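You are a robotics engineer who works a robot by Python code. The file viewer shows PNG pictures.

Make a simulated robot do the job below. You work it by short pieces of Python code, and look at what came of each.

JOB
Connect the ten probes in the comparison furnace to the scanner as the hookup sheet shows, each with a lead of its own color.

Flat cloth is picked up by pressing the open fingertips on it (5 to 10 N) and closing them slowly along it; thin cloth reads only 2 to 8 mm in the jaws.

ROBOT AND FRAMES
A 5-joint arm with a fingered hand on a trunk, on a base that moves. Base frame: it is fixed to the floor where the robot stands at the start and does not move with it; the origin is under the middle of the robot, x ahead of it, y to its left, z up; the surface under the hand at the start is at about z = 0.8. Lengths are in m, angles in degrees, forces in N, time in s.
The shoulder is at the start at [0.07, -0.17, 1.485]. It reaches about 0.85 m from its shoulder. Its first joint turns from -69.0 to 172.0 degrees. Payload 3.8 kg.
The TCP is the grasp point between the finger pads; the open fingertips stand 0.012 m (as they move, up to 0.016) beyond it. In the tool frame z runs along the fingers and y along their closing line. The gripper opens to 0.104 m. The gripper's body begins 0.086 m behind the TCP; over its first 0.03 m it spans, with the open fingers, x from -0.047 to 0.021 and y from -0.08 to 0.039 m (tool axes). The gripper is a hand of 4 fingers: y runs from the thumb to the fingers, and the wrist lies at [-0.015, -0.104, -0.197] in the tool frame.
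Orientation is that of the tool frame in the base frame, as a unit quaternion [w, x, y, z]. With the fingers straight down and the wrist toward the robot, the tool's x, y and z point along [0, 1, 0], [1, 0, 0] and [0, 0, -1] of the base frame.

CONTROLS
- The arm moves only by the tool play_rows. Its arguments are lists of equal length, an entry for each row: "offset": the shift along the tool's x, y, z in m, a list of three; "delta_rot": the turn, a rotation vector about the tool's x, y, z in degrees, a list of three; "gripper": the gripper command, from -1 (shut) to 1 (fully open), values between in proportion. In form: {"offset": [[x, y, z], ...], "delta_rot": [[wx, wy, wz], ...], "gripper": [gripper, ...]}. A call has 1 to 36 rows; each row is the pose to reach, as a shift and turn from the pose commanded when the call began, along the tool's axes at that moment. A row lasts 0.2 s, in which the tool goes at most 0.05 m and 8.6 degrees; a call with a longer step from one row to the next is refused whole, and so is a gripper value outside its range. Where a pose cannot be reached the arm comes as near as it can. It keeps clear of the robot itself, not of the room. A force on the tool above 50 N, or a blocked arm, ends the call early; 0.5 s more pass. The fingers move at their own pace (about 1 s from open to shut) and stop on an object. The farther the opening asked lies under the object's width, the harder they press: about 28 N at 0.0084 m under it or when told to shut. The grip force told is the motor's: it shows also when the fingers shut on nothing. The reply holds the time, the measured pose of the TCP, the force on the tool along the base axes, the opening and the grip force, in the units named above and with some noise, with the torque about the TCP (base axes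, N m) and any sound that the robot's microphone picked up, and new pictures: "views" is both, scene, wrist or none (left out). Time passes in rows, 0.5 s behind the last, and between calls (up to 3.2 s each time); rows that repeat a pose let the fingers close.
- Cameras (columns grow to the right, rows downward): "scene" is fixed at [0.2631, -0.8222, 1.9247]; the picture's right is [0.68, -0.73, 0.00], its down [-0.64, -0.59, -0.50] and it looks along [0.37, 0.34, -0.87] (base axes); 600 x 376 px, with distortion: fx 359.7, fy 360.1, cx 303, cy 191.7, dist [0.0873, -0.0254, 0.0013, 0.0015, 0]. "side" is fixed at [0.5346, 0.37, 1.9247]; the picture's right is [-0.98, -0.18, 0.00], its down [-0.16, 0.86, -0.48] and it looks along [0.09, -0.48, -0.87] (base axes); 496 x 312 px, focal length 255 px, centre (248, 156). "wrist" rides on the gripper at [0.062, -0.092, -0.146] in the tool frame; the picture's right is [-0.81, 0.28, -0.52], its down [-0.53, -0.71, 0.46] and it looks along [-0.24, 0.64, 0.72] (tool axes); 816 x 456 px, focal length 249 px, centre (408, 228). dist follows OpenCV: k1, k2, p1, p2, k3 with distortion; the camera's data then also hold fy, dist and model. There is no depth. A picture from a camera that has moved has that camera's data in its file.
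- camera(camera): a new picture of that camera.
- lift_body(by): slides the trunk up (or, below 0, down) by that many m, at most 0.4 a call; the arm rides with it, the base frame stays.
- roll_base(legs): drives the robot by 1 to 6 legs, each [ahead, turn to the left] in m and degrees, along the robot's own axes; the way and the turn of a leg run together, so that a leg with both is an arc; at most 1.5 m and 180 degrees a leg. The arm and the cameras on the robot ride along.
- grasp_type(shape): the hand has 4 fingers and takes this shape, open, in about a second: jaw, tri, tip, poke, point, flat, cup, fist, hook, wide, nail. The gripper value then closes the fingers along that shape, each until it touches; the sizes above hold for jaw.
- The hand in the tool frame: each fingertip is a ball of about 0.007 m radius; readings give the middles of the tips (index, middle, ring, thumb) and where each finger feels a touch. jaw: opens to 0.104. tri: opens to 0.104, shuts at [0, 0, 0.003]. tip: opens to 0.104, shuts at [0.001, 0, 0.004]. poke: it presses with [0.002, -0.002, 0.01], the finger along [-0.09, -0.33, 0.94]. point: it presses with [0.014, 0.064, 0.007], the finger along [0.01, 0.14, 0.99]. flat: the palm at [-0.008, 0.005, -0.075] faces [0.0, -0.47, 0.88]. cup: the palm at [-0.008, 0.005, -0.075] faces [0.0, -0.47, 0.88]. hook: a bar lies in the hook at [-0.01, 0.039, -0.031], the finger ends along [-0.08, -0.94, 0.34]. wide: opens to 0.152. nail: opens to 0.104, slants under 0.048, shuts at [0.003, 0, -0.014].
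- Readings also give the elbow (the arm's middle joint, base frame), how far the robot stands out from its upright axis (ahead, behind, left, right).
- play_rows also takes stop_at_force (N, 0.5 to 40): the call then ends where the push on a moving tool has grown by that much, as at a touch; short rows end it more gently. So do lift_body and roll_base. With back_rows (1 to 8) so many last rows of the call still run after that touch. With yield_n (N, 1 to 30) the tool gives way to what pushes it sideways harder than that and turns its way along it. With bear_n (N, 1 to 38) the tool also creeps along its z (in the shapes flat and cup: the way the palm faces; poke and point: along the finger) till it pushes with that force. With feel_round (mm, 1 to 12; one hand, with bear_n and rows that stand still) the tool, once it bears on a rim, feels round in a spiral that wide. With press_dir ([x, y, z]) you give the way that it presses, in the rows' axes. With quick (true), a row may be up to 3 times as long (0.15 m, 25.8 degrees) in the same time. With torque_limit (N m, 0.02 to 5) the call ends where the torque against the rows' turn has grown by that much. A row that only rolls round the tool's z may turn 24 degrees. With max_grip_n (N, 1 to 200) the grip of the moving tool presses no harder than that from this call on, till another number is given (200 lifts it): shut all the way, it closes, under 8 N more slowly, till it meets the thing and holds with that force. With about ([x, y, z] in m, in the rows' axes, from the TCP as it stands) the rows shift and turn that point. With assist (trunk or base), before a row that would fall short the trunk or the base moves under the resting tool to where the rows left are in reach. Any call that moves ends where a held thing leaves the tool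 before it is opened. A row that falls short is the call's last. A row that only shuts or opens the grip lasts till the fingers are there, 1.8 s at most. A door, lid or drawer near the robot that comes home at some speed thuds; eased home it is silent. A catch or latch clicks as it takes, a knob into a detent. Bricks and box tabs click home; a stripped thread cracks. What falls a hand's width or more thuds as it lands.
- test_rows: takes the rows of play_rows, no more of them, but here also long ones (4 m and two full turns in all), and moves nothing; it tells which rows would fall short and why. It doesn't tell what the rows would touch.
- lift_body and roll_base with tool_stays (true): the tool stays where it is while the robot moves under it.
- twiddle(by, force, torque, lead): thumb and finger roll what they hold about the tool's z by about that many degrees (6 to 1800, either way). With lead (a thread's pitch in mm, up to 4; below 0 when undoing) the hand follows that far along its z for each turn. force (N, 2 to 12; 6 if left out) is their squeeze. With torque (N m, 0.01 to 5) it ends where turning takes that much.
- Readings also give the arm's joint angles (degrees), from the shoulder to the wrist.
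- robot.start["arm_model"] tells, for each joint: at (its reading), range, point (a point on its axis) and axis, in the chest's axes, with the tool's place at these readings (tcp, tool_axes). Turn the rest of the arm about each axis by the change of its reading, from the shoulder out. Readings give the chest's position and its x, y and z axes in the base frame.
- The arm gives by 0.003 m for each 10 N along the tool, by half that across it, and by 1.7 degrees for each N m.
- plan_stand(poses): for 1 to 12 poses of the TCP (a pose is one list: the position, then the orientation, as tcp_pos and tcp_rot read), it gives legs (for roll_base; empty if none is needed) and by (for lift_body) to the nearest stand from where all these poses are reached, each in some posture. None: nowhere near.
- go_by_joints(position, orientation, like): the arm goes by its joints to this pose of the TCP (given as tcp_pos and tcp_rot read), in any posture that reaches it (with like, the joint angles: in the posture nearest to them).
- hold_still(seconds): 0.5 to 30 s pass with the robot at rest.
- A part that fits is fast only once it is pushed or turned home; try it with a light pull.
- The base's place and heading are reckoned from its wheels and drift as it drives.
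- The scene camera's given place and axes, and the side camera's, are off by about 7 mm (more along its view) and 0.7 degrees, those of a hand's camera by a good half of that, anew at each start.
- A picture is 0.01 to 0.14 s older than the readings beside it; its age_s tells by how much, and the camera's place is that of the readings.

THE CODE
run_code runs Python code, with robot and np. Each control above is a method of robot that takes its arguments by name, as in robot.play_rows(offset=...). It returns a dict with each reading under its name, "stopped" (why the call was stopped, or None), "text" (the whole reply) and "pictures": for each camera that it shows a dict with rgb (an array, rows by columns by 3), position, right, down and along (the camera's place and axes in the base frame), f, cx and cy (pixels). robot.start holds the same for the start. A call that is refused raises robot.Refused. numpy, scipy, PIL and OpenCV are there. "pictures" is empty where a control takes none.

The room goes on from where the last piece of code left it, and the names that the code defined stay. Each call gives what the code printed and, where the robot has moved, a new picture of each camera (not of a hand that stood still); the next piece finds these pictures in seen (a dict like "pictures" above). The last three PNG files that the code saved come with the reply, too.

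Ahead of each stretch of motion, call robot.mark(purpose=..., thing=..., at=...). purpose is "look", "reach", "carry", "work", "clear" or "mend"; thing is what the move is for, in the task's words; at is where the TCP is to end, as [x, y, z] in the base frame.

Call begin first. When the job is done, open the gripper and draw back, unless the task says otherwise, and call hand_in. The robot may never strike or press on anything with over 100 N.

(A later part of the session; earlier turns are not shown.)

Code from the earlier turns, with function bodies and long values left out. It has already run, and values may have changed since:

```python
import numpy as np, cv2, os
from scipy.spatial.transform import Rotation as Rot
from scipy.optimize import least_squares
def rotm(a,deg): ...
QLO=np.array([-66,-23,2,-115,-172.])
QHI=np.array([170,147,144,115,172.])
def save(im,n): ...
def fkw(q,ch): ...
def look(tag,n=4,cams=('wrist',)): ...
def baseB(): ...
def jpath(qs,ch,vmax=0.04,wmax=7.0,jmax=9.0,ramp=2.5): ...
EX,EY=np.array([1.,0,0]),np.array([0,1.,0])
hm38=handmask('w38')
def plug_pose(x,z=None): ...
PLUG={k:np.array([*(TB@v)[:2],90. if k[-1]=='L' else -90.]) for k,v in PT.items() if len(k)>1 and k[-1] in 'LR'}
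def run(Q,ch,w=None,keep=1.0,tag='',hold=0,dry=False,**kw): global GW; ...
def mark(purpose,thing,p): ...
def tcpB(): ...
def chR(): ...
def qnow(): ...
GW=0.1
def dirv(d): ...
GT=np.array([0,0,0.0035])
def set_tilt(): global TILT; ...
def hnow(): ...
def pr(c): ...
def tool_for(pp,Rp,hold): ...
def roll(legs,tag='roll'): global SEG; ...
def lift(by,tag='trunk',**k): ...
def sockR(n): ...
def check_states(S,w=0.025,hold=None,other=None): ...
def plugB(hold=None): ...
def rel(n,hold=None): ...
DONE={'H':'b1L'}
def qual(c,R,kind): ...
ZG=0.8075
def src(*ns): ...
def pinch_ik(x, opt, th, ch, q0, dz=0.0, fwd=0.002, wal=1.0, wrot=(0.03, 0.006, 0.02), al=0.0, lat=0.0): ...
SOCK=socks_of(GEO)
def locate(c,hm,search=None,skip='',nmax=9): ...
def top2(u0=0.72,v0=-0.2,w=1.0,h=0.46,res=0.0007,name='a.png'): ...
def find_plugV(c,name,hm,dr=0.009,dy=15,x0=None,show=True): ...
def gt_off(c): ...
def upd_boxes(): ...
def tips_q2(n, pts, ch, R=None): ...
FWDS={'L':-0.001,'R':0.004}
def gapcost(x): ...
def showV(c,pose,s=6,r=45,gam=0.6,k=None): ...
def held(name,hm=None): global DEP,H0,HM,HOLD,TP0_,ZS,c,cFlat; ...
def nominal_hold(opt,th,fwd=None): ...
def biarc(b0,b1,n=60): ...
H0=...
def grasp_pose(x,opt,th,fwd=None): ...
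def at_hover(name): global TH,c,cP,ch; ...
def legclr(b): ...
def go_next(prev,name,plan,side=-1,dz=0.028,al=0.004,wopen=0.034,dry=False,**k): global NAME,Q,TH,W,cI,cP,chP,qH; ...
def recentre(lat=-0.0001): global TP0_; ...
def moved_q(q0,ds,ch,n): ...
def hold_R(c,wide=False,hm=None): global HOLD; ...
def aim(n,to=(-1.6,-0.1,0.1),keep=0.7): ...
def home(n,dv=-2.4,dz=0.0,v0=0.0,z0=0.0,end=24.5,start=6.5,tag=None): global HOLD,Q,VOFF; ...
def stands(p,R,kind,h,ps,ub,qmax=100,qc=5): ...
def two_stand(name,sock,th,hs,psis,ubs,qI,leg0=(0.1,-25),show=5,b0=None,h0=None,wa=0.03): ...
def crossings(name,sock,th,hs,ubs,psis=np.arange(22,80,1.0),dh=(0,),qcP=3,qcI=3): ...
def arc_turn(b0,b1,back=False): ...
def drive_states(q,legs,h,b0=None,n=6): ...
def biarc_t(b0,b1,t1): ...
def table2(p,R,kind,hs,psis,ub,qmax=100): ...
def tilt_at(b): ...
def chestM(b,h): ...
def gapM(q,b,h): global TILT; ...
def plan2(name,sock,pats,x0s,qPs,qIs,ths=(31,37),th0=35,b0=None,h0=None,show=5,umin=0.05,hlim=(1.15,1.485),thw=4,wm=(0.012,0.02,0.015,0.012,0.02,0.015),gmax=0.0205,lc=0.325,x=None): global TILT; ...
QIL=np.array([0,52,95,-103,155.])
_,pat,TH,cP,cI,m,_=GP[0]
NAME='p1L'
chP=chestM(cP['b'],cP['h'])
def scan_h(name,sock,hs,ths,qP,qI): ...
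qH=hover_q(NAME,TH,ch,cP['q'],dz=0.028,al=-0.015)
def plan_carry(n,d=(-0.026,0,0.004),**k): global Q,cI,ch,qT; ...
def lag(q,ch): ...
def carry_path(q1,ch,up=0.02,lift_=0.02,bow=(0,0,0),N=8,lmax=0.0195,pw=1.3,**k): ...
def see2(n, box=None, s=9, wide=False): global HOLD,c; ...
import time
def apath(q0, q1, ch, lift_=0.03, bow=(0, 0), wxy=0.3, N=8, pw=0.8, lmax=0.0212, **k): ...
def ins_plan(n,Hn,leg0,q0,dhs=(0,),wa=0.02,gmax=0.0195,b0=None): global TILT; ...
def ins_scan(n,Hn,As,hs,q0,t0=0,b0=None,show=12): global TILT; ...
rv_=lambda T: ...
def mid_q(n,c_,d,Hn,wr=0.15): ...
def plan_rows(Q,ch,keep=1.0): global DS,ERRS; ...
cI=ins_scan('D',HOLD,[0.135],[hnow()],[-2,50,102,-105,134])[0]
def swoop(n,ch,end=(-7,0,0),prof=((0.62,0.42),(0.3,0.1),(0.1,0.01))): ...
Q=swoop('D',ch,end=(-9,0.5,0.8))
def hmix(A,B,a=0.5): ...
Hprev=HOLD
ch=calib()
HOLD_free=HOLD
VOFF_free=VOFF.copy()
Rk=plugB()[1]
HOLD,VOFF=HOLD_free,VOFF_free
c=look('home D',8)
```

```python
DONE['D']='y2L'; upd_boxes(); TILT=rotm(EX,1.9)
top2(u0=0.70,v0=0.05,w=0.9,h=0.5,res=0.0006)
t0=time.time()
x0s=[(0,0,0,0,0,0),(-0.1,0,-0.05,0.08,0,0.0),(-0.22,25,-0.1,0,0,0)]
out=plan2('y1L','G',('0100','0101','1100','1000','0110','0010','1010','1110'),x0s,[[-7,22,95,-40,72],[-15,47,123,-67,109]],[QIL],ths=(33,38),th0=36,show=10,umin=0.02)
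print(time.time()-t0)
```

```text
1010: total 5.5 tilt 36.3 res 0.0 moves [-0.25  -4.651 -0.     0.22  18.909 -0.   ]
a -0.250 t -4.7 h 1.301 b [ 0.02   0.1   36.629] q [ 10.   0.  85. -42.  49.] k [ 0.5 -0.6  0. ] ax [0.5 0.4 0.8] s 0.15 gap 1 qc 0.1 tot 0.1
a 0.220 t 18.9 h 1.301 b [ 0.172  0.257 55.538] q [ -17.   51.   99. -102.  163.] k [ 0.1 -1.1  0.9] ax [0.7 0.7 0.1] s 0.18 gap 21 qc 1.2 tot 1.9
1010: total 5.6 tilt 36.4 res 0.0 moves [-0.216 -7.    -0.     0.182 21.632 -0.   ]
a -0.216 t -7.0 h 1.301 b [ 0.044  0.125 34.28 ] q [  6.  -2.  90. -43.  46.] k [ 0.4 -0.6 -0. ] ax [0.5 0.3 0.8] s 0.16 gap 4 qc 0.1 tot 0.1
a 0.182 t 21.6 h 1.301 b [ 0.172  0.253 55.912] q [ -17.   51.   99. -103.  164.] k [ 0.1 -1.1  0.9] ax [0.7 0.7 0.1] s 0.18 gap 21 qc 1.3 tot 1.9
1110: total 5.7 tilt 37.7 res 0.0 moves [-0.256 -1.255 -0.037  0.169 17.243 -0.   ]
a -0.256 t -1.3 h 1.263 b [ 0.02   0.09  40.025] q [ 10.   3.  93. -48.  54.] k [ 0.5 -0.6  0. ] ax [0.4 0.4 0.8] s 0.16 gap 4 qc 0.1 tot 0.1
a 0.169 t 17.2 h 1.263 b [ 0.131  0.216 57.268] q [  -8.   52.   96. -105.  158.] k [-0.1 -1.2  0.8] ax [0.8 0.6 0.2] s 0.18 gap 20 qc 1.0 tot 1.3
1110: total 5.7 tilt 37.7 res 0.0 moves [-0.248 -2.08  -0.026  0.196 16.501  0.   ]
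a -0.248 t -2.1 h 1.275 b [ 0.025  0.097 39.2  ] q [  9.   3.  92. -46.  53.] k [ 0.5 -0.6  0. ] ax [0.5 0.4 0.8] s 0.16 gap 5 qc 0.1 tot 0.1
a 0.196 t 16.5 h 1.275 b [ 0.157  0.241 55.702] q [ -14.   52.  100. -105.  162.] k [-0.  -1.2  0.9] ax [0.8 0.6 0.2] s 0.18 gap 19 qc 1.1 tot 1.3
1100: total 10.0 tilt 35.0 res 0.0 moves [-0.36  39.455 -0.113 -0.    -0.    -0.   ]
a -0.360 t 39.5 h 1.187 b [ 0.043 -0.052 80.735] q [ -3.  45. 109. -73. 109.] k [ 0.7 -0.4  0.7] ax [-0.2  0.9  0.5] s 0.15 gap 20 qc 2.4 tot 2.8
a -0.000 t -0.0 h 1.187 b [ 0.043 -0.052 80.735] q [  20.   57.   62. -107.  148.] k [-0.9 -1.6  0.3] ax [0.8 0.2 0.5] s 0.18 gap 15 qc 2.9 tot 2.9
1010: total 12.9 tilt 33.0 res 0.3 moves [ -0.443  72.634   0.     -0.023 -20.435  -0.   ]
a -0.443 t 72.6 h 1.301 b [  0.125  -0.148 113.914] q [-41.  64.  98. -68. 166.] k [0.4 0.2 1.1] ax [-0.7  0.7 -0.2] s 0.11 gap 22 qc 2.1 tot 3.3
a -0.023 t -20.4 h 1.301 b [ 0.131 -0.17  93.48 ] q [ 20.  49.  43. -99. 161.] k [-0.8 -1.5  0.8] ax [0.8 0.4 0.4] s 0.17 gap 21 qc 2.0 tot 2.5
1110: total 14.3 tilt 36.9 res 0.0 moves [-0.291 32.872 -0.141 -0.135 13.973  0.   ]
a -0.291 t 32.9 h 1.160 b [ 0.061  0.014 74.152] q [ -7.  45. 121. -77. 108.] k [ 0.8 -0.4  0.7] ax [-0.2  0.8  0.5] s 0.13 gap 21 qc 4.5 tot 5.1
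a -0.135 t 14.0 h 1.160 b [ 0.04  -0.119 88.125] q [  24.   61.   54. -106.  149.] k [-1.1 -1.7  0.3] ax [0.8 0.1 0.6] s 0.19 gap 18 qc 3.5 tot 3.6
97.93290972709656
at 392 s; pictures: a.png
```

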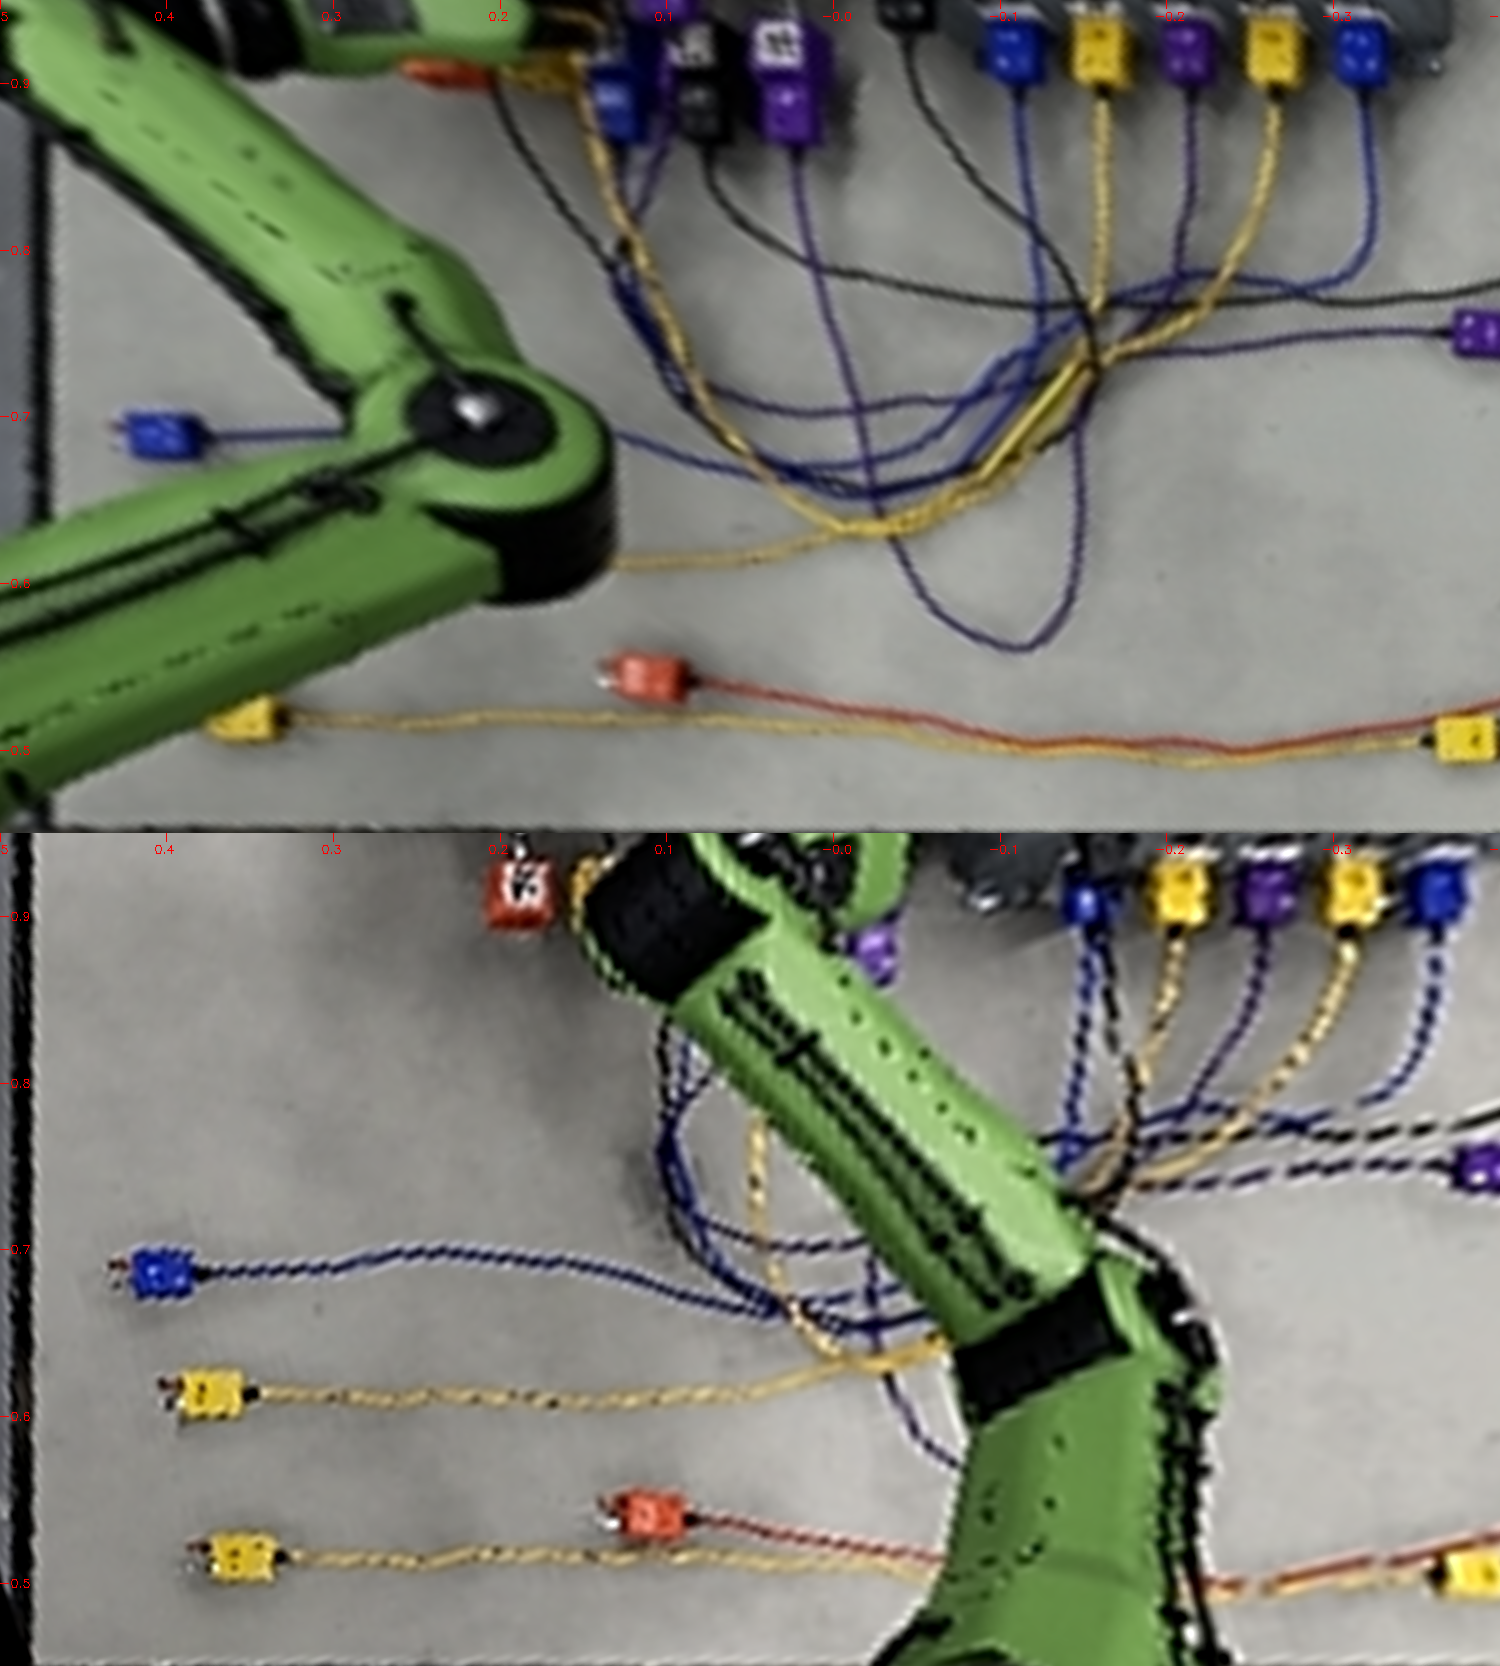

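```python
def one_stand(name,sock,us,vs,ths,y0,x=None,show=12,b0=None):
    global TILT
    opt=name[-1]; xp=PLUG[name] if x is None else x; out=[]; T_=TILT; b0=baseB() if b0 is None else b0
    for th in ths:
        G_=[grasp_pose(xp,opt,th),tool_for(SOCK[sock]-[0.006,0,0],sockR(sock),nominal_hold(opt,th))]
        for u in us:
            y=np.array(y0,float)
            for v in vs:
                def f(y):
                    ch_=chestM([u,v,y[0]],y[1]/100); r=[]
                    for (p,R),q in zip(G_,(y[2:7],y[7:12])): pp,RR=fkw(q,ch_)[2:]; r+=[(pp-p)*1000,Rot.from_matrix(RR@R.T).as_rotvec(degrees=True)]
                    return np.concatenate(r)
                bd=(np.r_[-20,112,QLO+4,QLO+4],np.r_[200,148.5,QHI-4,QHI-4]); s=least_squares(f,np.clip(y,bd[0]+.1,bd[1]-.1),bounds=bd,x_scale=5,max_nfev=30)
                if np.linalg.norm(s.fun)>1.0: y=np.array(y0,float); continue
                y=s.x; b=np.array([u,v,y[0]]); TILT=tilt_at(b); cs_=[]
                for (p,R),q,kind in zip(G_,(y[2:7],y[7:12]),('pick','ins')):
                    c_=dict(a=0,t=0,h=y[1]/100,b=b,q=q); qual(c_,R,kind); c_['tot']=c_['qc']+gapcost(c_)+(0 if legclr(b)>0.325 and u<0.262 else 5); cs_.append(c_)
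                out.append((cs_[0]['tot']+cs_[1]['tot']+2*np.linalg.norm(b[:2]-b0[:2])+abs(b[2]-b0[2])/25+3*abs(y[1]/100-hnow()),'one',th,*cs_,np.zeros(6),0))
    TILT=T_; out.sort(key=lambda r:r[0])
    for t_,_,th,c_,d,_,_ in out[:show]: print(f'total {t_:.1f} tilt {th}'); pr(c_); pr(d)
    return out
t0=time.time()
out1=one_stand('y1L','G',(0.0,0.04,0.08,0.12),(0.1,0.15,0.2,0.25,0.3),(33,36,38),[68,119.7,-13,45,119,-67,106,14,55,74,-105,146],show=10)
print(time.time()-t0); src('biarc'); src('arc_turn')
```

```text
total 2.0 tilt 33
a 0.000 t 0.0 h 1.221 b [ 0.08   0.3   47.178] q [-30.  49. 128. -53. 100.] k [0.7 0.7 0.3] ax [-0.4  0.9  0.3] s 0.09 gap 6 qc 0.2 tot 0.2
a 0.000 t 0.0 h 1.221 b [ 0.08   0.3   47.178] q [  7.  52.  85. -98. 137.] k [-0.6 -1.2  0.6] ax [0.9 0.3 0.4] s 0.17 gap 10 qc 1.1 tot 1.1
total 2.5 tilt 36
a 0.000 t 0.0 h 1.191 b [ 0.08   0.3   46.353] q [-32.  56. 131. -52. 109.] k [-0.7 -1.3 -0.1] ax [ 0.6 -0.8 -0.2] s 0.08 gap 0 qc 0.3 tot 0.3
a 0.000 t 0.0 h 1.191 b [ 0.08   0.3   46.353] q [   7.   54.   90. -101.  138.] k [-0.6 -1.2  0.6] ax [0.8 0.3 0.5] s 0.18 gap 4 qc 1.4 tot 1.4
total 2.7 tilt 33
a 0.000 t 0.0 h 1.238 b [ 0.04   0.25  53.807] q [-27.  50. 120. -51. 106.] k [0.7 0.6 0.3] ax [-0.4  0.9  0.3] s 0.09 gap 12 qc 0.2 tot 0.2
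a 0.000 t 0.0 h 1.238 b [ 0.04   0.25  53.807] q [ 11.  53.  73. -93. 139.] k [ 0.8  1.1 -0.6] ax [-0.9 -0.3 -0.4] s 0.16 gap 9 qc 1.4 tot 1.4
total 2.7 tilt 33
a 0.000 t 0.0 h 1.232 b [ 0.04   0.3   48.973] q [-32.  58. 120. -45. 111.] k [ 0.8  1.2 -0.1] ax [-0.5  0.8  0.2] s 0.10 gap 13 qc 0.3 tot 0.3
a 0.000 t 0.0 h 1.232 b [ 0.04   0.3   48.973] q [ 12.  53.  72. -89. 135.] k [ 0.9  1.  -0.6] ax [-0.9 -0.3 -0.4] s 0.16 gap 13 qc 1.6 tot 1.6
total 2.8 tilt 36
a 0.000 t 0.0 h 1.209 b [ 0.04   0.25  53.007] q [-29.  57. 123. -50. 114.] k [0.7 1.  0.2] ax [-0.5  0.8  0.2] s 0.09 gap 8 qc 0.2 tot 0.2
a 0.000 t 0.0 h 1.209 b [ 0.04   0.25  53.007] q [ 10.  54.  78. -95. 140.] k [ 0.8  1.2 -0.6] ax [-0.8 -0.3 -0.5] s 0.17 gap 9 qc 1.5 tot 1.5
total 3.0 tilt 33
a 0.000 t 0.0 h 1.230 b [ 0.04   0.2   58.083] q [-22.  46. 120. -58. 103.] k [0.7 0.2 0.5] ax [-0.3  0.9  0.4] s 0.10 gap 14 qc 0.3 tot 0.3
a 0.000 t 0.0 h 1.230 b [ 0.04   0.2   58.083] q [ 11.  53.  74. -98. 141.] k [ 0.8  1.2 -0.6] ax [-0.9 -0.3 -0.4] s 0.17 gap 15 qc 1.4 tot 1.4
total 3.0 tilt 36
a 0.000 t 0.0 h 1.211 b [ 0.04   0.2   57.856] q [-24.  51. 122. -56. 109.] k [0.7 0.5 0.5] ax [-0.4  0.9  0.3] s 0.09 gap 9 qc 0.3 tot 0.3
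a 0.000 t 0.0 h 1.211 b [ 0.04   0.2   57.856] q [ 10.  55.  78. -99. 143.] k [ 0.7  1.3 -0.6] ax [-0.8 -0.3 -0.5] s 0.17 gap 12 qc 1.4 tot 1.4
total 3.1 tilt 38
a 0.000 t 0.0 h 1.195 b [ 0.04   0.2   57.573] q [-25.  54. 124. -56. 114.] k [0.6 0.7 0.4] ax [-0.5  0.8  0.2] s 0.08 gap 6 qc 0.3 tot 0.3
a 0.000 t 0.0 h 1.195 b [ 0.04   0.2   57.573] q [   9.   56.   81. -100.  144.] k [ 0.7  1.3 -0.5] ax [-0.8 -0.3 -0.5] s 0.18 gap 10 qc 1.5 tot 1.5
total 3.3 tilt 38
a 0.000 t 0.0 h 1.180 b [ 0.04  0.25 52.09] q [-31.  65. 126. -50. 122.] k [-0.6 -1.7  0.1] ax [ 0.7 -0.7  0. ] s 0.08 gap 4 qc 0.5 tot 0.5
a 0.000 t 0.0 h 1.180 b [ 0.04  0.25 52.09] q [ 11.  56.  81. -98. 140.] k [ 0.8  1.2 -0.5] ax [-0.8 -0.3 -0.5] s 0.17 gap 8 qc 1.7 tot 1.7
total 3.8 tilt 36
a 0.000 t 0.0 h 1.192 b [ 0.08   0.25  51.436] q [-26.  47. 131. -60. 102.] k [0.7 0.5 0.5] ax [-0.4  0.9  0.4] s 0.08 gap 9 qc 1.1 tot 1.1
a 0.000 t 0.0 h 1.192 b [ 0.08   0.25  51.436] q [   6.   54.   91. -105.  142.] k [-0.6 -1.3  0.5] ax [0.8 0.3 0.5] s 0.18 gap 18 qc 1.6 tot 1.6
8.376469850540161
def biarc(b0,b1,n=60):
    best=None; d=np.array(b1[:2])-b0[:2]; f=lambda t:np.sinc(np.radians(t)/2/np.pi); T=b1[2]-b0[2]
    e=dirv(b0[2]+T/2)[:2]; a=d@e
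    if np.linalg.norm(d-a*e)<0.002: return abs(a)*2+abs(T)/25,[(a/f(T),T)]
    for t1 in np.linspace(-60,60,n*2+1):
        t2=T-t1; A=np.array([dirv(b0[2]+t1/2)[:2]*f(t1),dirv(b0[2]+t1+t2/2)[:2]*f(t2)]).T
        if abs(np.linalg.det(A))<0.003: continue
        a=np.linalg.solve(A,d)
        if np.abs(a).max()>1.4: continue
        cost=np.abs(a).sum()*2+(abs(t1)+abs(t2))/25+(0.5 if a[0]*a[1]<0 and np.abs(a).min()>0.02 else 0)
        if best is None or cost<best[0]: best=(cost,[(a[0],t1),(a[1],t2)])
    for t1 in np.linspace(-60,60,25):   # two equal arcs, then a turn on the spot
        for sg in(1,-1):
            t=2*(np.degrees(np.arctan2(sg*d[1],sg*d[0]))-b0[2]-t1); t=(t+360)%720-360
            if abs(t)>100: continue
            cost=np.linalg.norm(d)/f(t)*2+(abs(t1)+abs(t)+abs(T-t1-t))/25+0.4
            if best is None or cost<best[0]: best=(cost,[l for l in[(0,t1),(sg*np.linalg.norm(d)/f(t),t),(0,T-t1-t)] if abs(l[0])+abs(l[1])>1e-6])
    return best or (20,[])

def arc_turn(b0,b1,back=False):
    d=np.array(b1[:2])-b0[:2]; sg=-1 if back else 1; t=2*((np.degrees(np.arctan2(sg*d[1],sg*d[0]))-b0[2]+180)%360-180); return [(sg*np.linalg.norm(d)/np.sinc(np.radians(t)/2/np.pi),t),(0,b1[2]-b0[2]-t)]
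at 392 s; pictures: none, as the robot has not moved
```

```python
def head_for(p,R,kind,u,v,h,seeds):
    global TILT
    T_=TILT; best=None
    for y0 in seeds:
        def f(y): pp,RR=fkw(y[1:],chestM([u,v,y[0]],h))[2:]; return np.r_[(pp-p)*1000,Rot.from_matrix(RR@R.T).as_rotvec(degrees=True)]
        bd=(np.r_[-20,QLO+4],np.r_[200,QHI-4]); s=least_squares(f,np.clip(y0,bd[0]+.1,bd[1]-.1),bounds=bd,x_scale=5,max_nfev=30)
        if np.linalg.norm(s.fun)>1: continue
        b=np.array([u,v,s.x[0]]); TILT=tilt_at(b); c_=dict(a=0,t=0,h=h,b=b,q=s.x[1:]); qual(c_,R,kind); c_['tot']=c_['qc']+gapcost(c_)
        if best is None or c_['tot']<best['tot']: best=c_
    TILT=T_; return best
SP=[[40,-7,22,95,-40,72],[60,-20,50,123,-60,109]]; SI=[[60,10,55,78,-102,143]]
t0=time.time()
for u,v in((0.04,0.10),(0.04,0.16),(0.04,0.22),(0.08,0.22),(0.08,0.30)):
    print('hub',u,v)
    for h in(1.19,1.23,1.27,1.30):
        s=f' h {h:.2f}'
        for nm,so in(('y1L','G'),('oL','F'),('b2L','B'),('y3L','A')):
            a=head_for(*grasp_pose(PLUG[nm],'L',35),'pick',u,v,h,SP); b=head_for(*tool_for(SOCK[so]-[0.006,0,0],sockR(so),nominal_hold('L',35)),'ins',u,v,h,SI)
            s+=' | '+' '.join('   --    ' if x is None else f"{x['b'][2]:3.0f}({x['tot']:4.1f})" for x in(a,b))
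        print(s)
print(time.time()-t0)
```

```text
hub 0.04 0.1
 h 1.19 |  72( 1.1)  66( 2.2) |  36( 1.2)  71( 2.6) |  40( 0.1)  70( 3.3) |    --      75( 3.6)
 h 1.23 |    --      67( 1.6) |  37( 0.9)  72( 1.5) |  42( 0.1)  70( 2.6) |    --      75( 3.0)
 h 1.27 |    --      69( 2.6) |  38( 0.9)  74( 2.2) |  73( 0.3)  71( 3.0) |    --      76( 3.5)
 h 1.30 |    --      71( 4.2) |  39( 0.8)  75( 3.5) |  46( 0.3)  72( 3.9) |    --      77( 4.7)
hub 0.04 0.16
 h 1.19 |  25( 0.1)  61( 1.7) |  28( 5.2)  65( 2.1) |  22( 0.1)  64( 2.9) |    --      69( 3.2)
 h 1.23 |  57( 2.1)  62( 1.9) |  31( 4.6)  67( 1.6) |  71( 0.3)  65( 2.5) |    --      69( 2.6)
 h 1.27 |  49( 0.1)  64( 3.4) |  33( 3.8)  68( 2.7) |  68( 0.2)  66( 3.1) |    --      70( 3.0)
 h 1.30 |  46( 0.1)  66( 5.6) |  35( 3.0)  70( 4.4) |  64( 1.1)  67( 4.2) |  22( 3.3)  72( 3.9)
hub 0.04 0.22
 h 1.19 |  58( 0.6)  55( 1.6) |  22(11.9)  60( 1.6) |  63( 2.2)  59( 2.7) |  42( 0.6)  63( 2.8)
 h 1.23 |  56( 0.2)  57( 1.4) |  25( 7.0)  61( 2.0) |  64( 0.2)  59( 2.4) |  39( 0.1)  64( 2.5)
 h 1.27 |  53( 0.2)  59( 1.7) |  28( 5.4)  63( 3.6) |  63( 0.1)  61( 3.1) |  38( 0.1)  65( 3.2)
 h 1.30 |  51( 0.1)  61( 6.3) |  30( 4.8)  65( 5.9) |  62( 0.4)  62( 5.3) |  37( 0.1)  66( 4.3)
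hub 0.08 0.22
 h 1.19 |  54( 2.8)  54( 3.0) |  19( 8.7)  58( 4.5) |  63( 1.0)  56( 4.5) |  26( 1.4)    --    
 h 1.23 |  48( 0.9)  55( 1.7) |  22( 5.4)  60( 1.9) |  62( 0.2)  57( 2.5) |  30( 0.1)  62( 3.0)
 h 1.27 |  45( 0.8)  57( 3.1) |  26( 2.9)  62( 2.5) |  58( 0.2)  58( 2.9) |  31( 0.1)  63( 2.2)
 h 1.30 |  43( 0.5)  59( 5.4) |  28( 1.9)  63( 4.5) |  55( 1.5)  60( 4.2) |  31( 0.0)  64( 3.3)
hub 0.08 0.3
 h 1.19 |  47( 0.3)  46( 1.4) |  12(32.9)  51( 1.8) |  54( 0.9)  49( 2.0) |    --      54( 3.7)
 h 1.23 |  46( 0.2)  48( 1.0) |  15(13.1)  53( 2.0) |  54( 0.3)  50( 1.7) |  36( 0.4)  55( 2.5)
 h 1.27 |  45( 0.1)  51( 2.1) |  19( 7.1)  55( 3.5) |  54( 0.1)  52( 3.2) |  36( 0.0)  56( 3.3)
 h 1.30 |  45( 0.1)  53( 7.8) |  22( 5.1)  57( 6.1) |  53( 0.1)  53( 6.4) |  36( 0.0)  57( 4.8)
16.17993187904358
at 392 s; pictures: none, as the robot has not moved
```

```python
out1=one_stand('y1L','G',(0.04,),(0.12,0.14,0.16),(35,),[68,119.7,-13,45,119,-67,106,14,55,74,-105,146],show=10)
plan=[o for o in out1 if abs(o[3]['b'][1]-0.14)<1e-6][0]
legs=biarc(baseB(),plan[3]['b']); print(legs, arc_turn(baseB(),plan[3]['b'],back=True))
TILT=rotm(EX,1.9)
go_next('D','y1L',plan,side=+1,al=-0.015,wopen=0.031); print(ERRS)
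for L_ in(legs[1],arc_turn(baseB(),plan[3]['b'],back=True)):
    S=drive_states(qH,L_,hnow()); print(check_states(S,0.031),[fkw(*s)[2].round(2).tolist() for s in S[::2]])
```

```text
total 4.0 tilt 35
a 0.000 t 0.0 h 1.210 b [ 0.04   0.16  61.444] q [-19.  46. 121. -62. 105.] k [0.7 0.1 0.6] ax [-0.3  0.9  0.4] s 0.10 gap 16 qc 0.9 tot 0.9
a 0.000 t 0.0 h 1.210 b [ 0.04   0.16  61.444] q [  11.   54.   77. -102.  144.] k [ 0.7  1.3 -0.5] ax [-0.8 -0.3 -0.5] s 0.18 gap 19 qc 1.4 tot 1.6
total 4.4 tilt 35
a 0.000 t 0.0 h 1.206 b [ 0.04   0.14  63.077] q [-17.  45. 121. -64. 104.] k [0.7 0.  0.6] ax [-0.3  0.9  0.4] s 0.11 gap 17 qc 1.3 tot 1.3
a 0.000 t 0.0 h 1.206 b [ 0.04   0.14  63.077] q [  12.   55.   76. -104.  144.] k [ 0.7  1.3 -0.5] ax [-0.8 -0.3 -0.5] s 0.18 gap 19 qc 1.4 tot 1.5
total 4.9 tilt 35
a 0.000 t 0.0 h 1.202 b [ 0.04   0.12  64.736] q [-15.  45. 120. -66. 104.] k [ 0.7 -0.1  0.6] ax [-0.2  0.9  0.4] s 0.11 gap 18 qc 1.6 tot 1.6
a 0.000 t 0.0 h 1.202 b [ 0.04   0.12  64.736] q [  13.   55.   76. -105.  145.] k [ 0.7  1.4 -0.5] ax [-0.8 -0.3 -0.5] s 0.18 gap 18 qc 1.5 tot 1.6
(np.float64(2.3600404455782718), [(np.float64(-0.34942109078650524), np.float64(0.0)), (np.float64(0.14466342873249718), np.float64(21.796785163506676))]) [(np.float64(-0.21058027797127887), np.float64(-14.877535244550245)), (0, np.float64(36.67432040805692))]
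hover [-19.  52. 126. -70. 108.] 35 [0. 0. 0. 0. 0. 0.]
[[0.9, 0.06, 0.95], [0.91, 0.07, 0.96], [0.91, 0.1, 0.96], [0.89, 0.14, 0.95], [0.86, 0.2, 0.95], [0.83, 0.23, 0.94]]
[[-3.0, 53.0, 107.0, -109.0, 128.0], [-15.0, 61.0, 115.0, -91.0, 123.0], [-19.0, 58.0, 125.0, -76.0, 115.0]]
13 rows gear 0.023 plug D bench 0.126 arm 0.20 max gap 0.016
dry ok 18 (np.float64(0.03458417711882037), np.float64(6.774795309440743))
[18, 18, 18, 18, 18, 19, 18, 17, 18, 18, 19, 20, 20, 20, 20, 20, 19, 18]
gear 0.064 fu bench 0.121 arm 0.20 [[0.83, 0.24, 0.93], [0.72, 0.15, 0.93], [0.62, 0.06, 0.93], [0.56, 0.01, 0.93], [0.6, 0.14, 0.93], [0.62, 0.28, 0.93]]
gear 0.064 fu bench 0.121 arm 0.20 [[0.83, 0.24, 0.93], [0.76, 0.12, 0.93], [0.67, 0.02, 0.93], [0.63, -0.03, 0.93], [0.65, 0.12, 0.93], [0.64, 0.28, 0.93]]
at 392 s; pictures: scene, wrist, side
```

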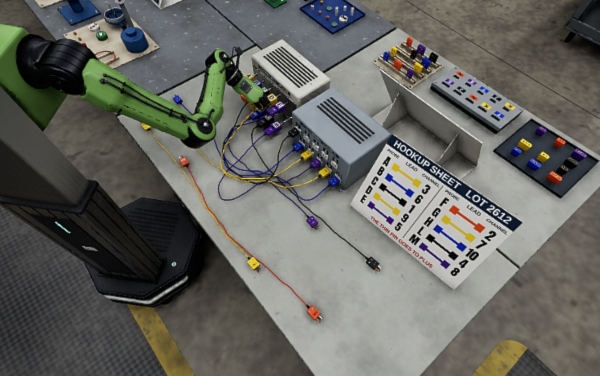

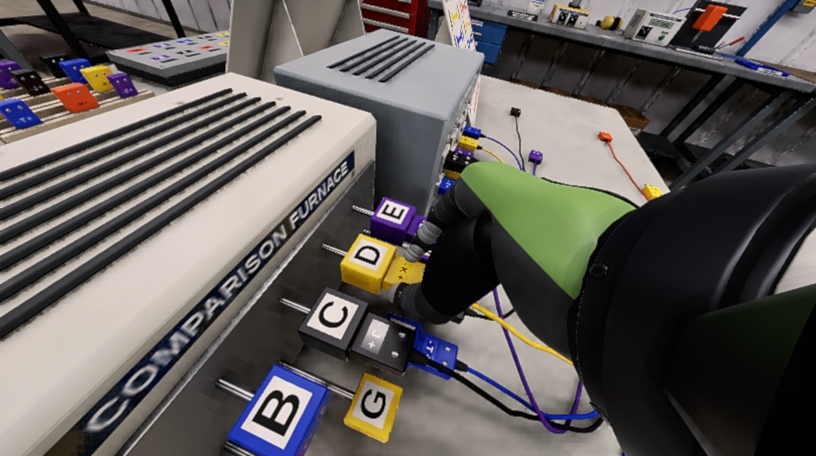

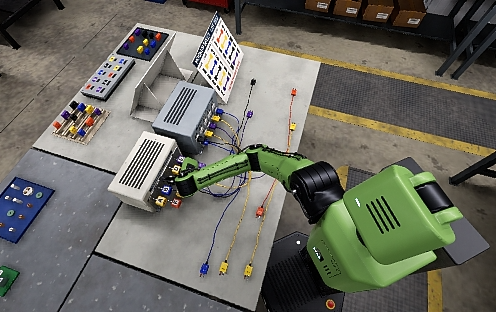

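```python
go_next('D','y1L',plan,side=+1,al=-0.015,wopen=0.031,bow=(-0.025,0),lift_=0.012,wxy=0.6); print(ERRS)
W=[0,0,0.029,0.029,0.029,0.029,0.029,0.029]+[0.031]*(len(Q)-8)
mark('clear','yellow lead at probe D',fkw(Q[-1],ch)[2])
r=run(Q,ch,w=W,keep=0.3,tag='leave D')
if r is not None and not r['stopped']:
    mark('reach','yellow lead for probe G',fkw(qH,chP)[2])
    roll(arc_turn(baseB(),cP['b'],back=True)); print(baseB(),cP['b'])
    c=look('way',4); locate(c,hm38); set_tilt(); print(baseB(),fkw(qnow(),chR())[2],hnow()-cP['h'])
```

```text
hover [-19.  52. 126. -70. 108.] 35 [0. 0. 0. 0. 0. 0.]
[[0.89, 0.06, 0.94], [0.89, 0.06, 0.95], [0.88, 0.08, 0.95], [0.87, 0.11, 0.95], [0.84, 0.17, 0.95], [0.83, 0.21, 0.94], [0.83, 0.24, 0.94]]
[[-2.0, 52.0, 107.0, -113.0, 127.0], [-18.0, 62.0, 116.0, -96.0, 124.0], [-24.0, 64.0, 128.0, -82.0, 118.0], [-19.0, 52.0, 126.0, -70.0, 108.0]]
14 rows gear 0.017 plug D bench 0.126 arm 0.20 max gap 0.017
dry ok 19 (np.float64(0.03501660946758041), np.float64(6.520267104348511))
[18, 18, 18, 18, 18, 19, 19, 18, 18, 18, 18, 19, 19, 20, 20, 19, 18, 18, 18]
[leave D] 19 rows; miss mm [-4.7 -0.6 -2. ] deg [-0.46  0.18 -0.01]
tcpB [0.8227 0.2362 0.9357] q [-19.1  51.4 126.8 -70.9 107.4] F [-0.7071  0.0056 -0.9   ] w 0.0306 ff 0.0 base [ 0.214  0.257 41.28 ] tilt [ 1.27 -1.42] stop None
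tcpB [0.6161 0.3504 0.9362] q [-21.1  54.  126.8 -69.4 110.9] F [ 0.4365 -0.2439  0.4   ] w 0.0306 ff 0.1 base [ 0.04   0.137 62.78 ] tilt [ 1.61 -0.32] stop None
[ 0.0399  0.1365 62.7802] [ 0.04   0.14  63.077]
too few sockets []
[ 0.0399  0.1365 62.7802] [0.6161 0.3504 0.9362] 0.09453983445604108
at 400 s; pictures: scene, wrist, side
```

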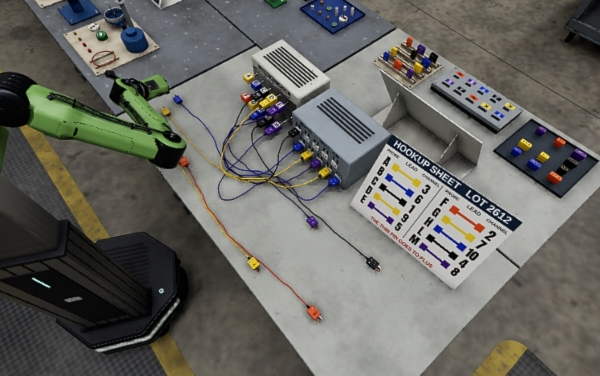

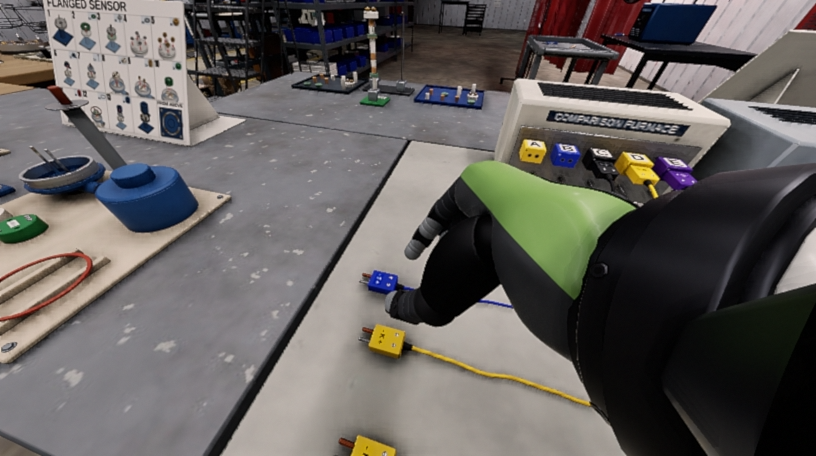

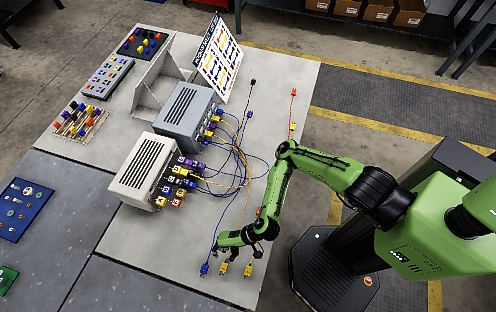

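```python
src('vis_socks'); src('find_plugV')
c=look('way',8)
for nm in('y1L','b2L'):
    x=find_plugV(c,nm,hm38,dr=0.015)
    if nm=='y1L': xy1=x
save(cv2.resize(showV(c,plug_pose(xy1),8,36),(666,666)),'a.png')
print(rv_(TILT),rv_(tilt_at(baseB())))
old=PLUG['y1L']; PLUG['y1L']=xy1
scan_h('y1L','G',(1.19,1.206,1.22),(33,35,37),cP['q'],cI['q'])
```

```text
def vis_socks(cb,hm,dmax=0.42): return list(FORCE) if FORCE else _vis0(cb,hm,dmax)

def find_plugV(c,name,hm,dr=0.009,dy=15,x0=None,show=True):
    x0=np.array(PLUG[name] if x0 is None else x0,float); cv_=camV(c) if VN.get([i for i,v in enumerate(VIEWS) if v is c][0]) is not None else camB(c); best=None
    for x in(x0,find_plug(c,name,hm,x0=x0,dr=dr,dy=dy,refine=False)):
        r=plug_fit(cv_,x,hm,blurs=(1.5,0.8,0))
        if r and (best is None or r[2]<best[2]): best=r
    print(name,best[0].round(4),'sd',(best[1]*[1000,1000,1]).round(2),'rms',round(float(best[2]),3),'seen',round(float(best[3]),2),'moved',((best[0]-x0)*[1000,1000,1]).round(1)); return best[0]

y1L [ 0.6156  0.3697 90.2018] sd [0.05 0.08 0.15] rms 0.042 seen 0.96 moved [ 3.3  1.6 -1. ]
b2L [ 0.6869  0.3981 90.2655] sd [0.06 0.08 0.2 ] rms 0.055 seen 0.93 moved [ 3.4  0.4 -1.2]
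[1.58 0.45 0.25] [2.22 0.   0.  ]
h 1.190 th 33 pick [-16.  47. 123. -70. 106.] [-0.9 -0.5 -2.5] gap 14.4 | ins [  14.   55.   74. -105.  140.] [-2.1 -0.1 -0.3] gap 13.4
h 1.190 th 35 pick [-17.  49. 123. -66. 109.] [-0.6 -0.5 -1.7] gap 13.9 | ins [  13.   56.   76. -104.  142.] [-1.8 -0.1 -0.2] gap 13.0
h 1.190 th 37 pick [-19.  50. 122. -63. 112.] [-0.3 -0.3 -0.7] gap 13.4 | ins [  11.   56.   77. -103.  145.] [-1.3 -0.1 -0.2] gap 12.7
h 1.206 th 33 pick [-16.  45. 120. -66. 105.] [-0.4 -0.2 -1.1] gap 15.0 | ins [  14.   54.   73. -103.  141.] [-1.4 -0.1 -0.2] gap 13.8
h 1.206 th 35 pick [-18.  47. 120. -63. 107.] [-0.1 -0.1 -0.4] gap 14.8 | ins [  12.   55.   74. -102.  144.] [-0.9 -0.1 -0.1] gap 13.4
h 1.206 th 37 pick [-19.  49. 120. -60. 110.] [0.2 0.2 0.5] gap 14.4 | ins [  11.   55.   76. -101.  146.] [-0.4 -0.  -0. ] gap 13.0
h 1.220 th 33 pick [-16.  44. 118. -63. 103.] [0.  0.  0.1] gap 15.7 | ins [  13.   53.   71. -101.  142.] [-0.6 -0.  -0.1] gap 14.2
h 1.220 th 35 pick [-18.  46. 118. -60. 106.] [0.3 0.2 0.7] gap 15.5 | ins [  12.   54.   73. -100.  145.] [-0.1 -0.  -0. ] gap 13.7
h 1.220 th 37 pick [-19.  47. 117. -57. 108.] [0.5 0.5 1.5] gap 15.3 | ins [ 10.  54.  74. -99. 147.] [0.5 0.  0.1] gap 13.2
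at 400 s; pictures: a.png
```

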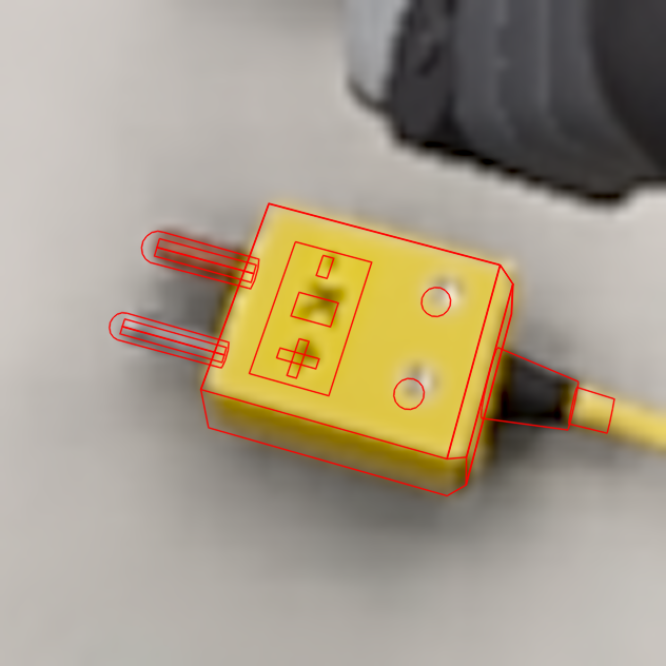

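```python
TH=35
lift(1.215-hnow())
at_hover(NAME); print(xy1)
```

```text
tcpB [0.6148 0.35   0.8504] q [-21.3  54.4 126.7 -69.2 111.3] F [-0.2305 -0.5356 -0.2   ] w 0.0306 ff 0.0 base [ 0.04   0.137 62.88 ] tilt [ 1.59 -0.32] stop None
too few sockets []
y1L [ 0.6164  0.3693 90.8629] sd [0.07 0.07 0.18] rms 0.045 seen 0.54 moved [ 0.9 -0.4  0.7]
calib dp [ 3.1  2.3 -0.1] dr [ 0.1  0.1 -0.1] err 15.3 bias [ 0.6  0.3  5.3 -5.8 -1. ]
GT from plug [ -1.3 -17.5  39.9]
theta 32 [-17.  44. 119. -64. 103.] [-0.2 -0.1 -0.6]
theta 35 [-19.  46. 118. -60. 106.] [0.2 0.1 0.4]
theta 38 [-21.  48. 118. -55. 110.] [0.6 0.6 1.7]
[ 0.6156  0.3697 90.2018]
at 402 s; pictures: scene, wrist, side, a.png
```

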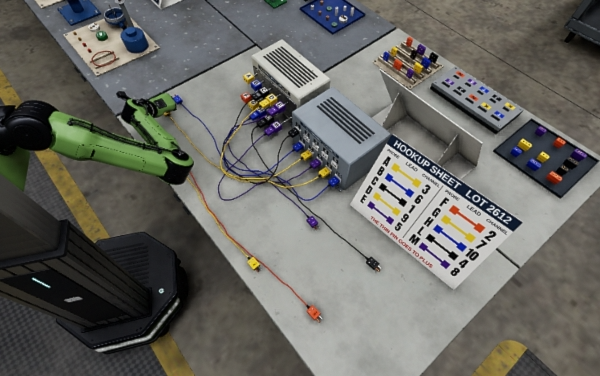

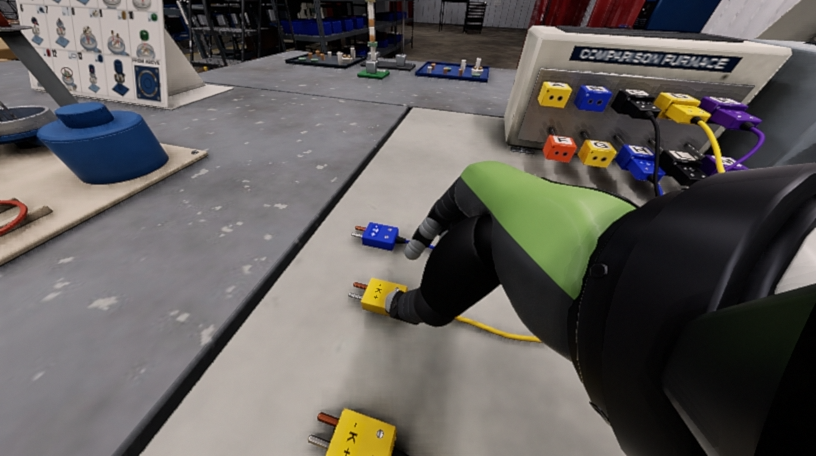

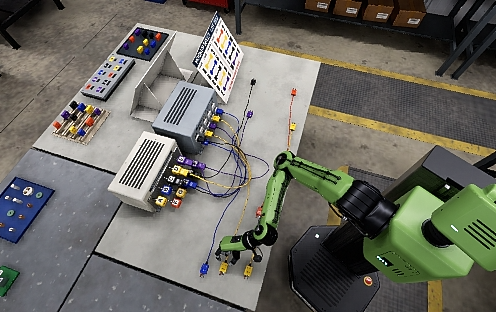

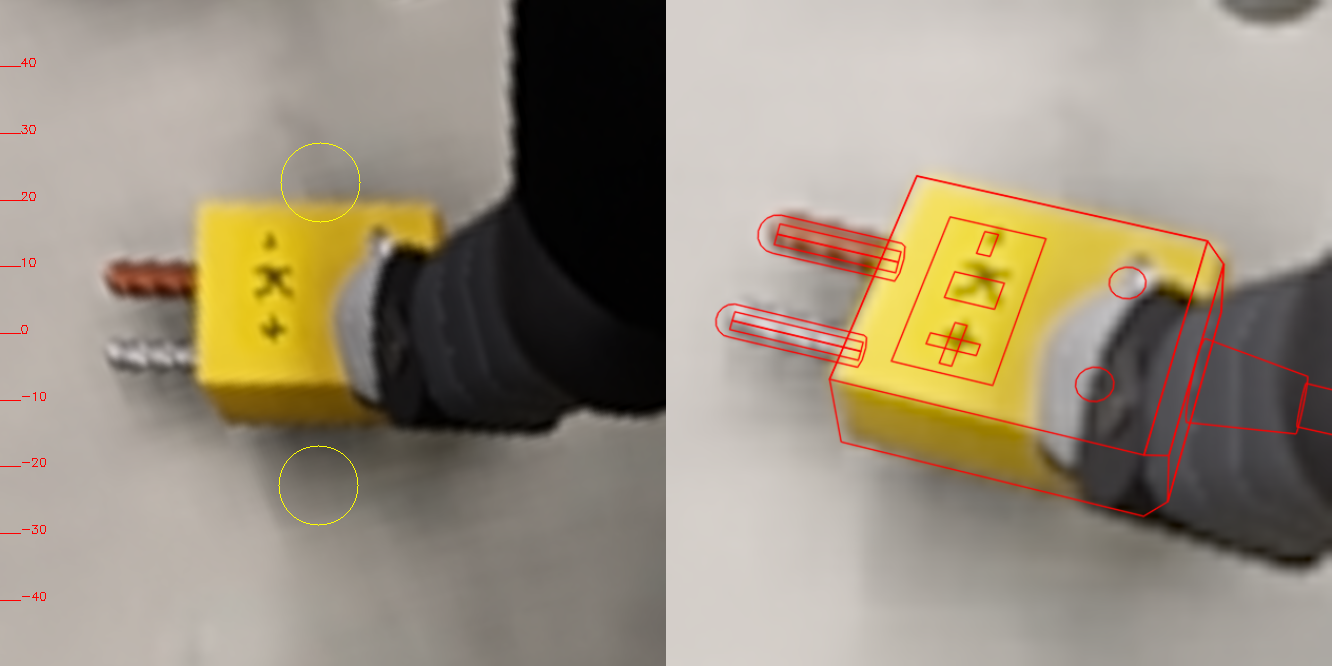

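```python
def grab(name,th,ch,c,dz=0.0,w=None,lat=0.0,wt=0.014,dry=False):
    o=gt_off(c); x=PLUG[name]-[o[0],o[1],0]; opt=name[-1]; q=qnow(); p,R=tcpB(); e1=dirv(x[2]); G=p+R@GT; al0=(G[:2]-x[:2])@e1[:2]-FWDS[opt]; dz0=G[2]-ZG; qs=[q]; w=GW if w is None else w
    for s,z in((0.45,0.5*(dz0+0.015)),(0.1,0.015),(0,0.005),(0,dz-o[2])):
        if z>dz0-0.006 and s: continue
        q,e,rv=pinch_ik(x,opt,th,ch,q,z,al=al0*s,lat=lat,wrot=(0.03,wt,0.02) if z<0.02 else (0.02,0.012,0.02)); qs.append(q)
    print('end',q.round(),e.round(1),rv.round(1),'off',(o*1000).round(1)); Q=list(jpath(qs,ch,vmax=0.011,wmax=5,jmax=6,ramp=2.0)); n=len(Q)
    return run(Q+[Q[-1]],ch,tag='pinch '+name,w=[w]*n+[0.0],dry=dry)
PLUG[NAME]=np.array([0.616,0.3694,90.5])
mark('reach','yellow lead for probe G',[*PLUG[NAME][:2],ZG])
r=grab(NAME,TH,ch,c,dz=0.0009,w=0.032)
c=look('pinched '+NAME,8); held(NAME); print('theta eff',np.degrees(np.arcsin(H0[1][2,0])))
```

```text
end [-18.  46. 119. -61. 106.] [ 0. -0.  0.] [0.3 0.4 0.3] off [0. 0. 0.]
[pinch y1L] 8 rows; miss mm [-0.3  0.7 -0.8] deg [ 0.33  0.24 -0.09]
tcpB [0.6155 0.3701 0.8105] q [-17.7  45.2 118.6 -61.2 105.4] F [ 0.265  -0.4688  3.4   ] w 0.0199 ff 28.0 base [ 0.04   0.137 62.88 ] tilt [ 1.57 -0.33] stop None
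['touch: [[0.0005, 0.0131, 0.0034], -, -, [0.0018, -0.0132, 0.0042]]']
too few sockets ['F']
y1L [ 0.6158  0.37   90.6958] sd [0.07 0.07 0.17] rms 0.045 seen 0.42 moved [-0.2  0.6  0.2]
pinch in plug axes [-15.4   0.    2.1] skew -2.0 touches in plug [[-15.5, -13.0, 2.9], [-13.0, 13.2, 2.1]]
theta eff 34.904065032678034
at 405 s; pictures: scene, wrist, side, a.png
```

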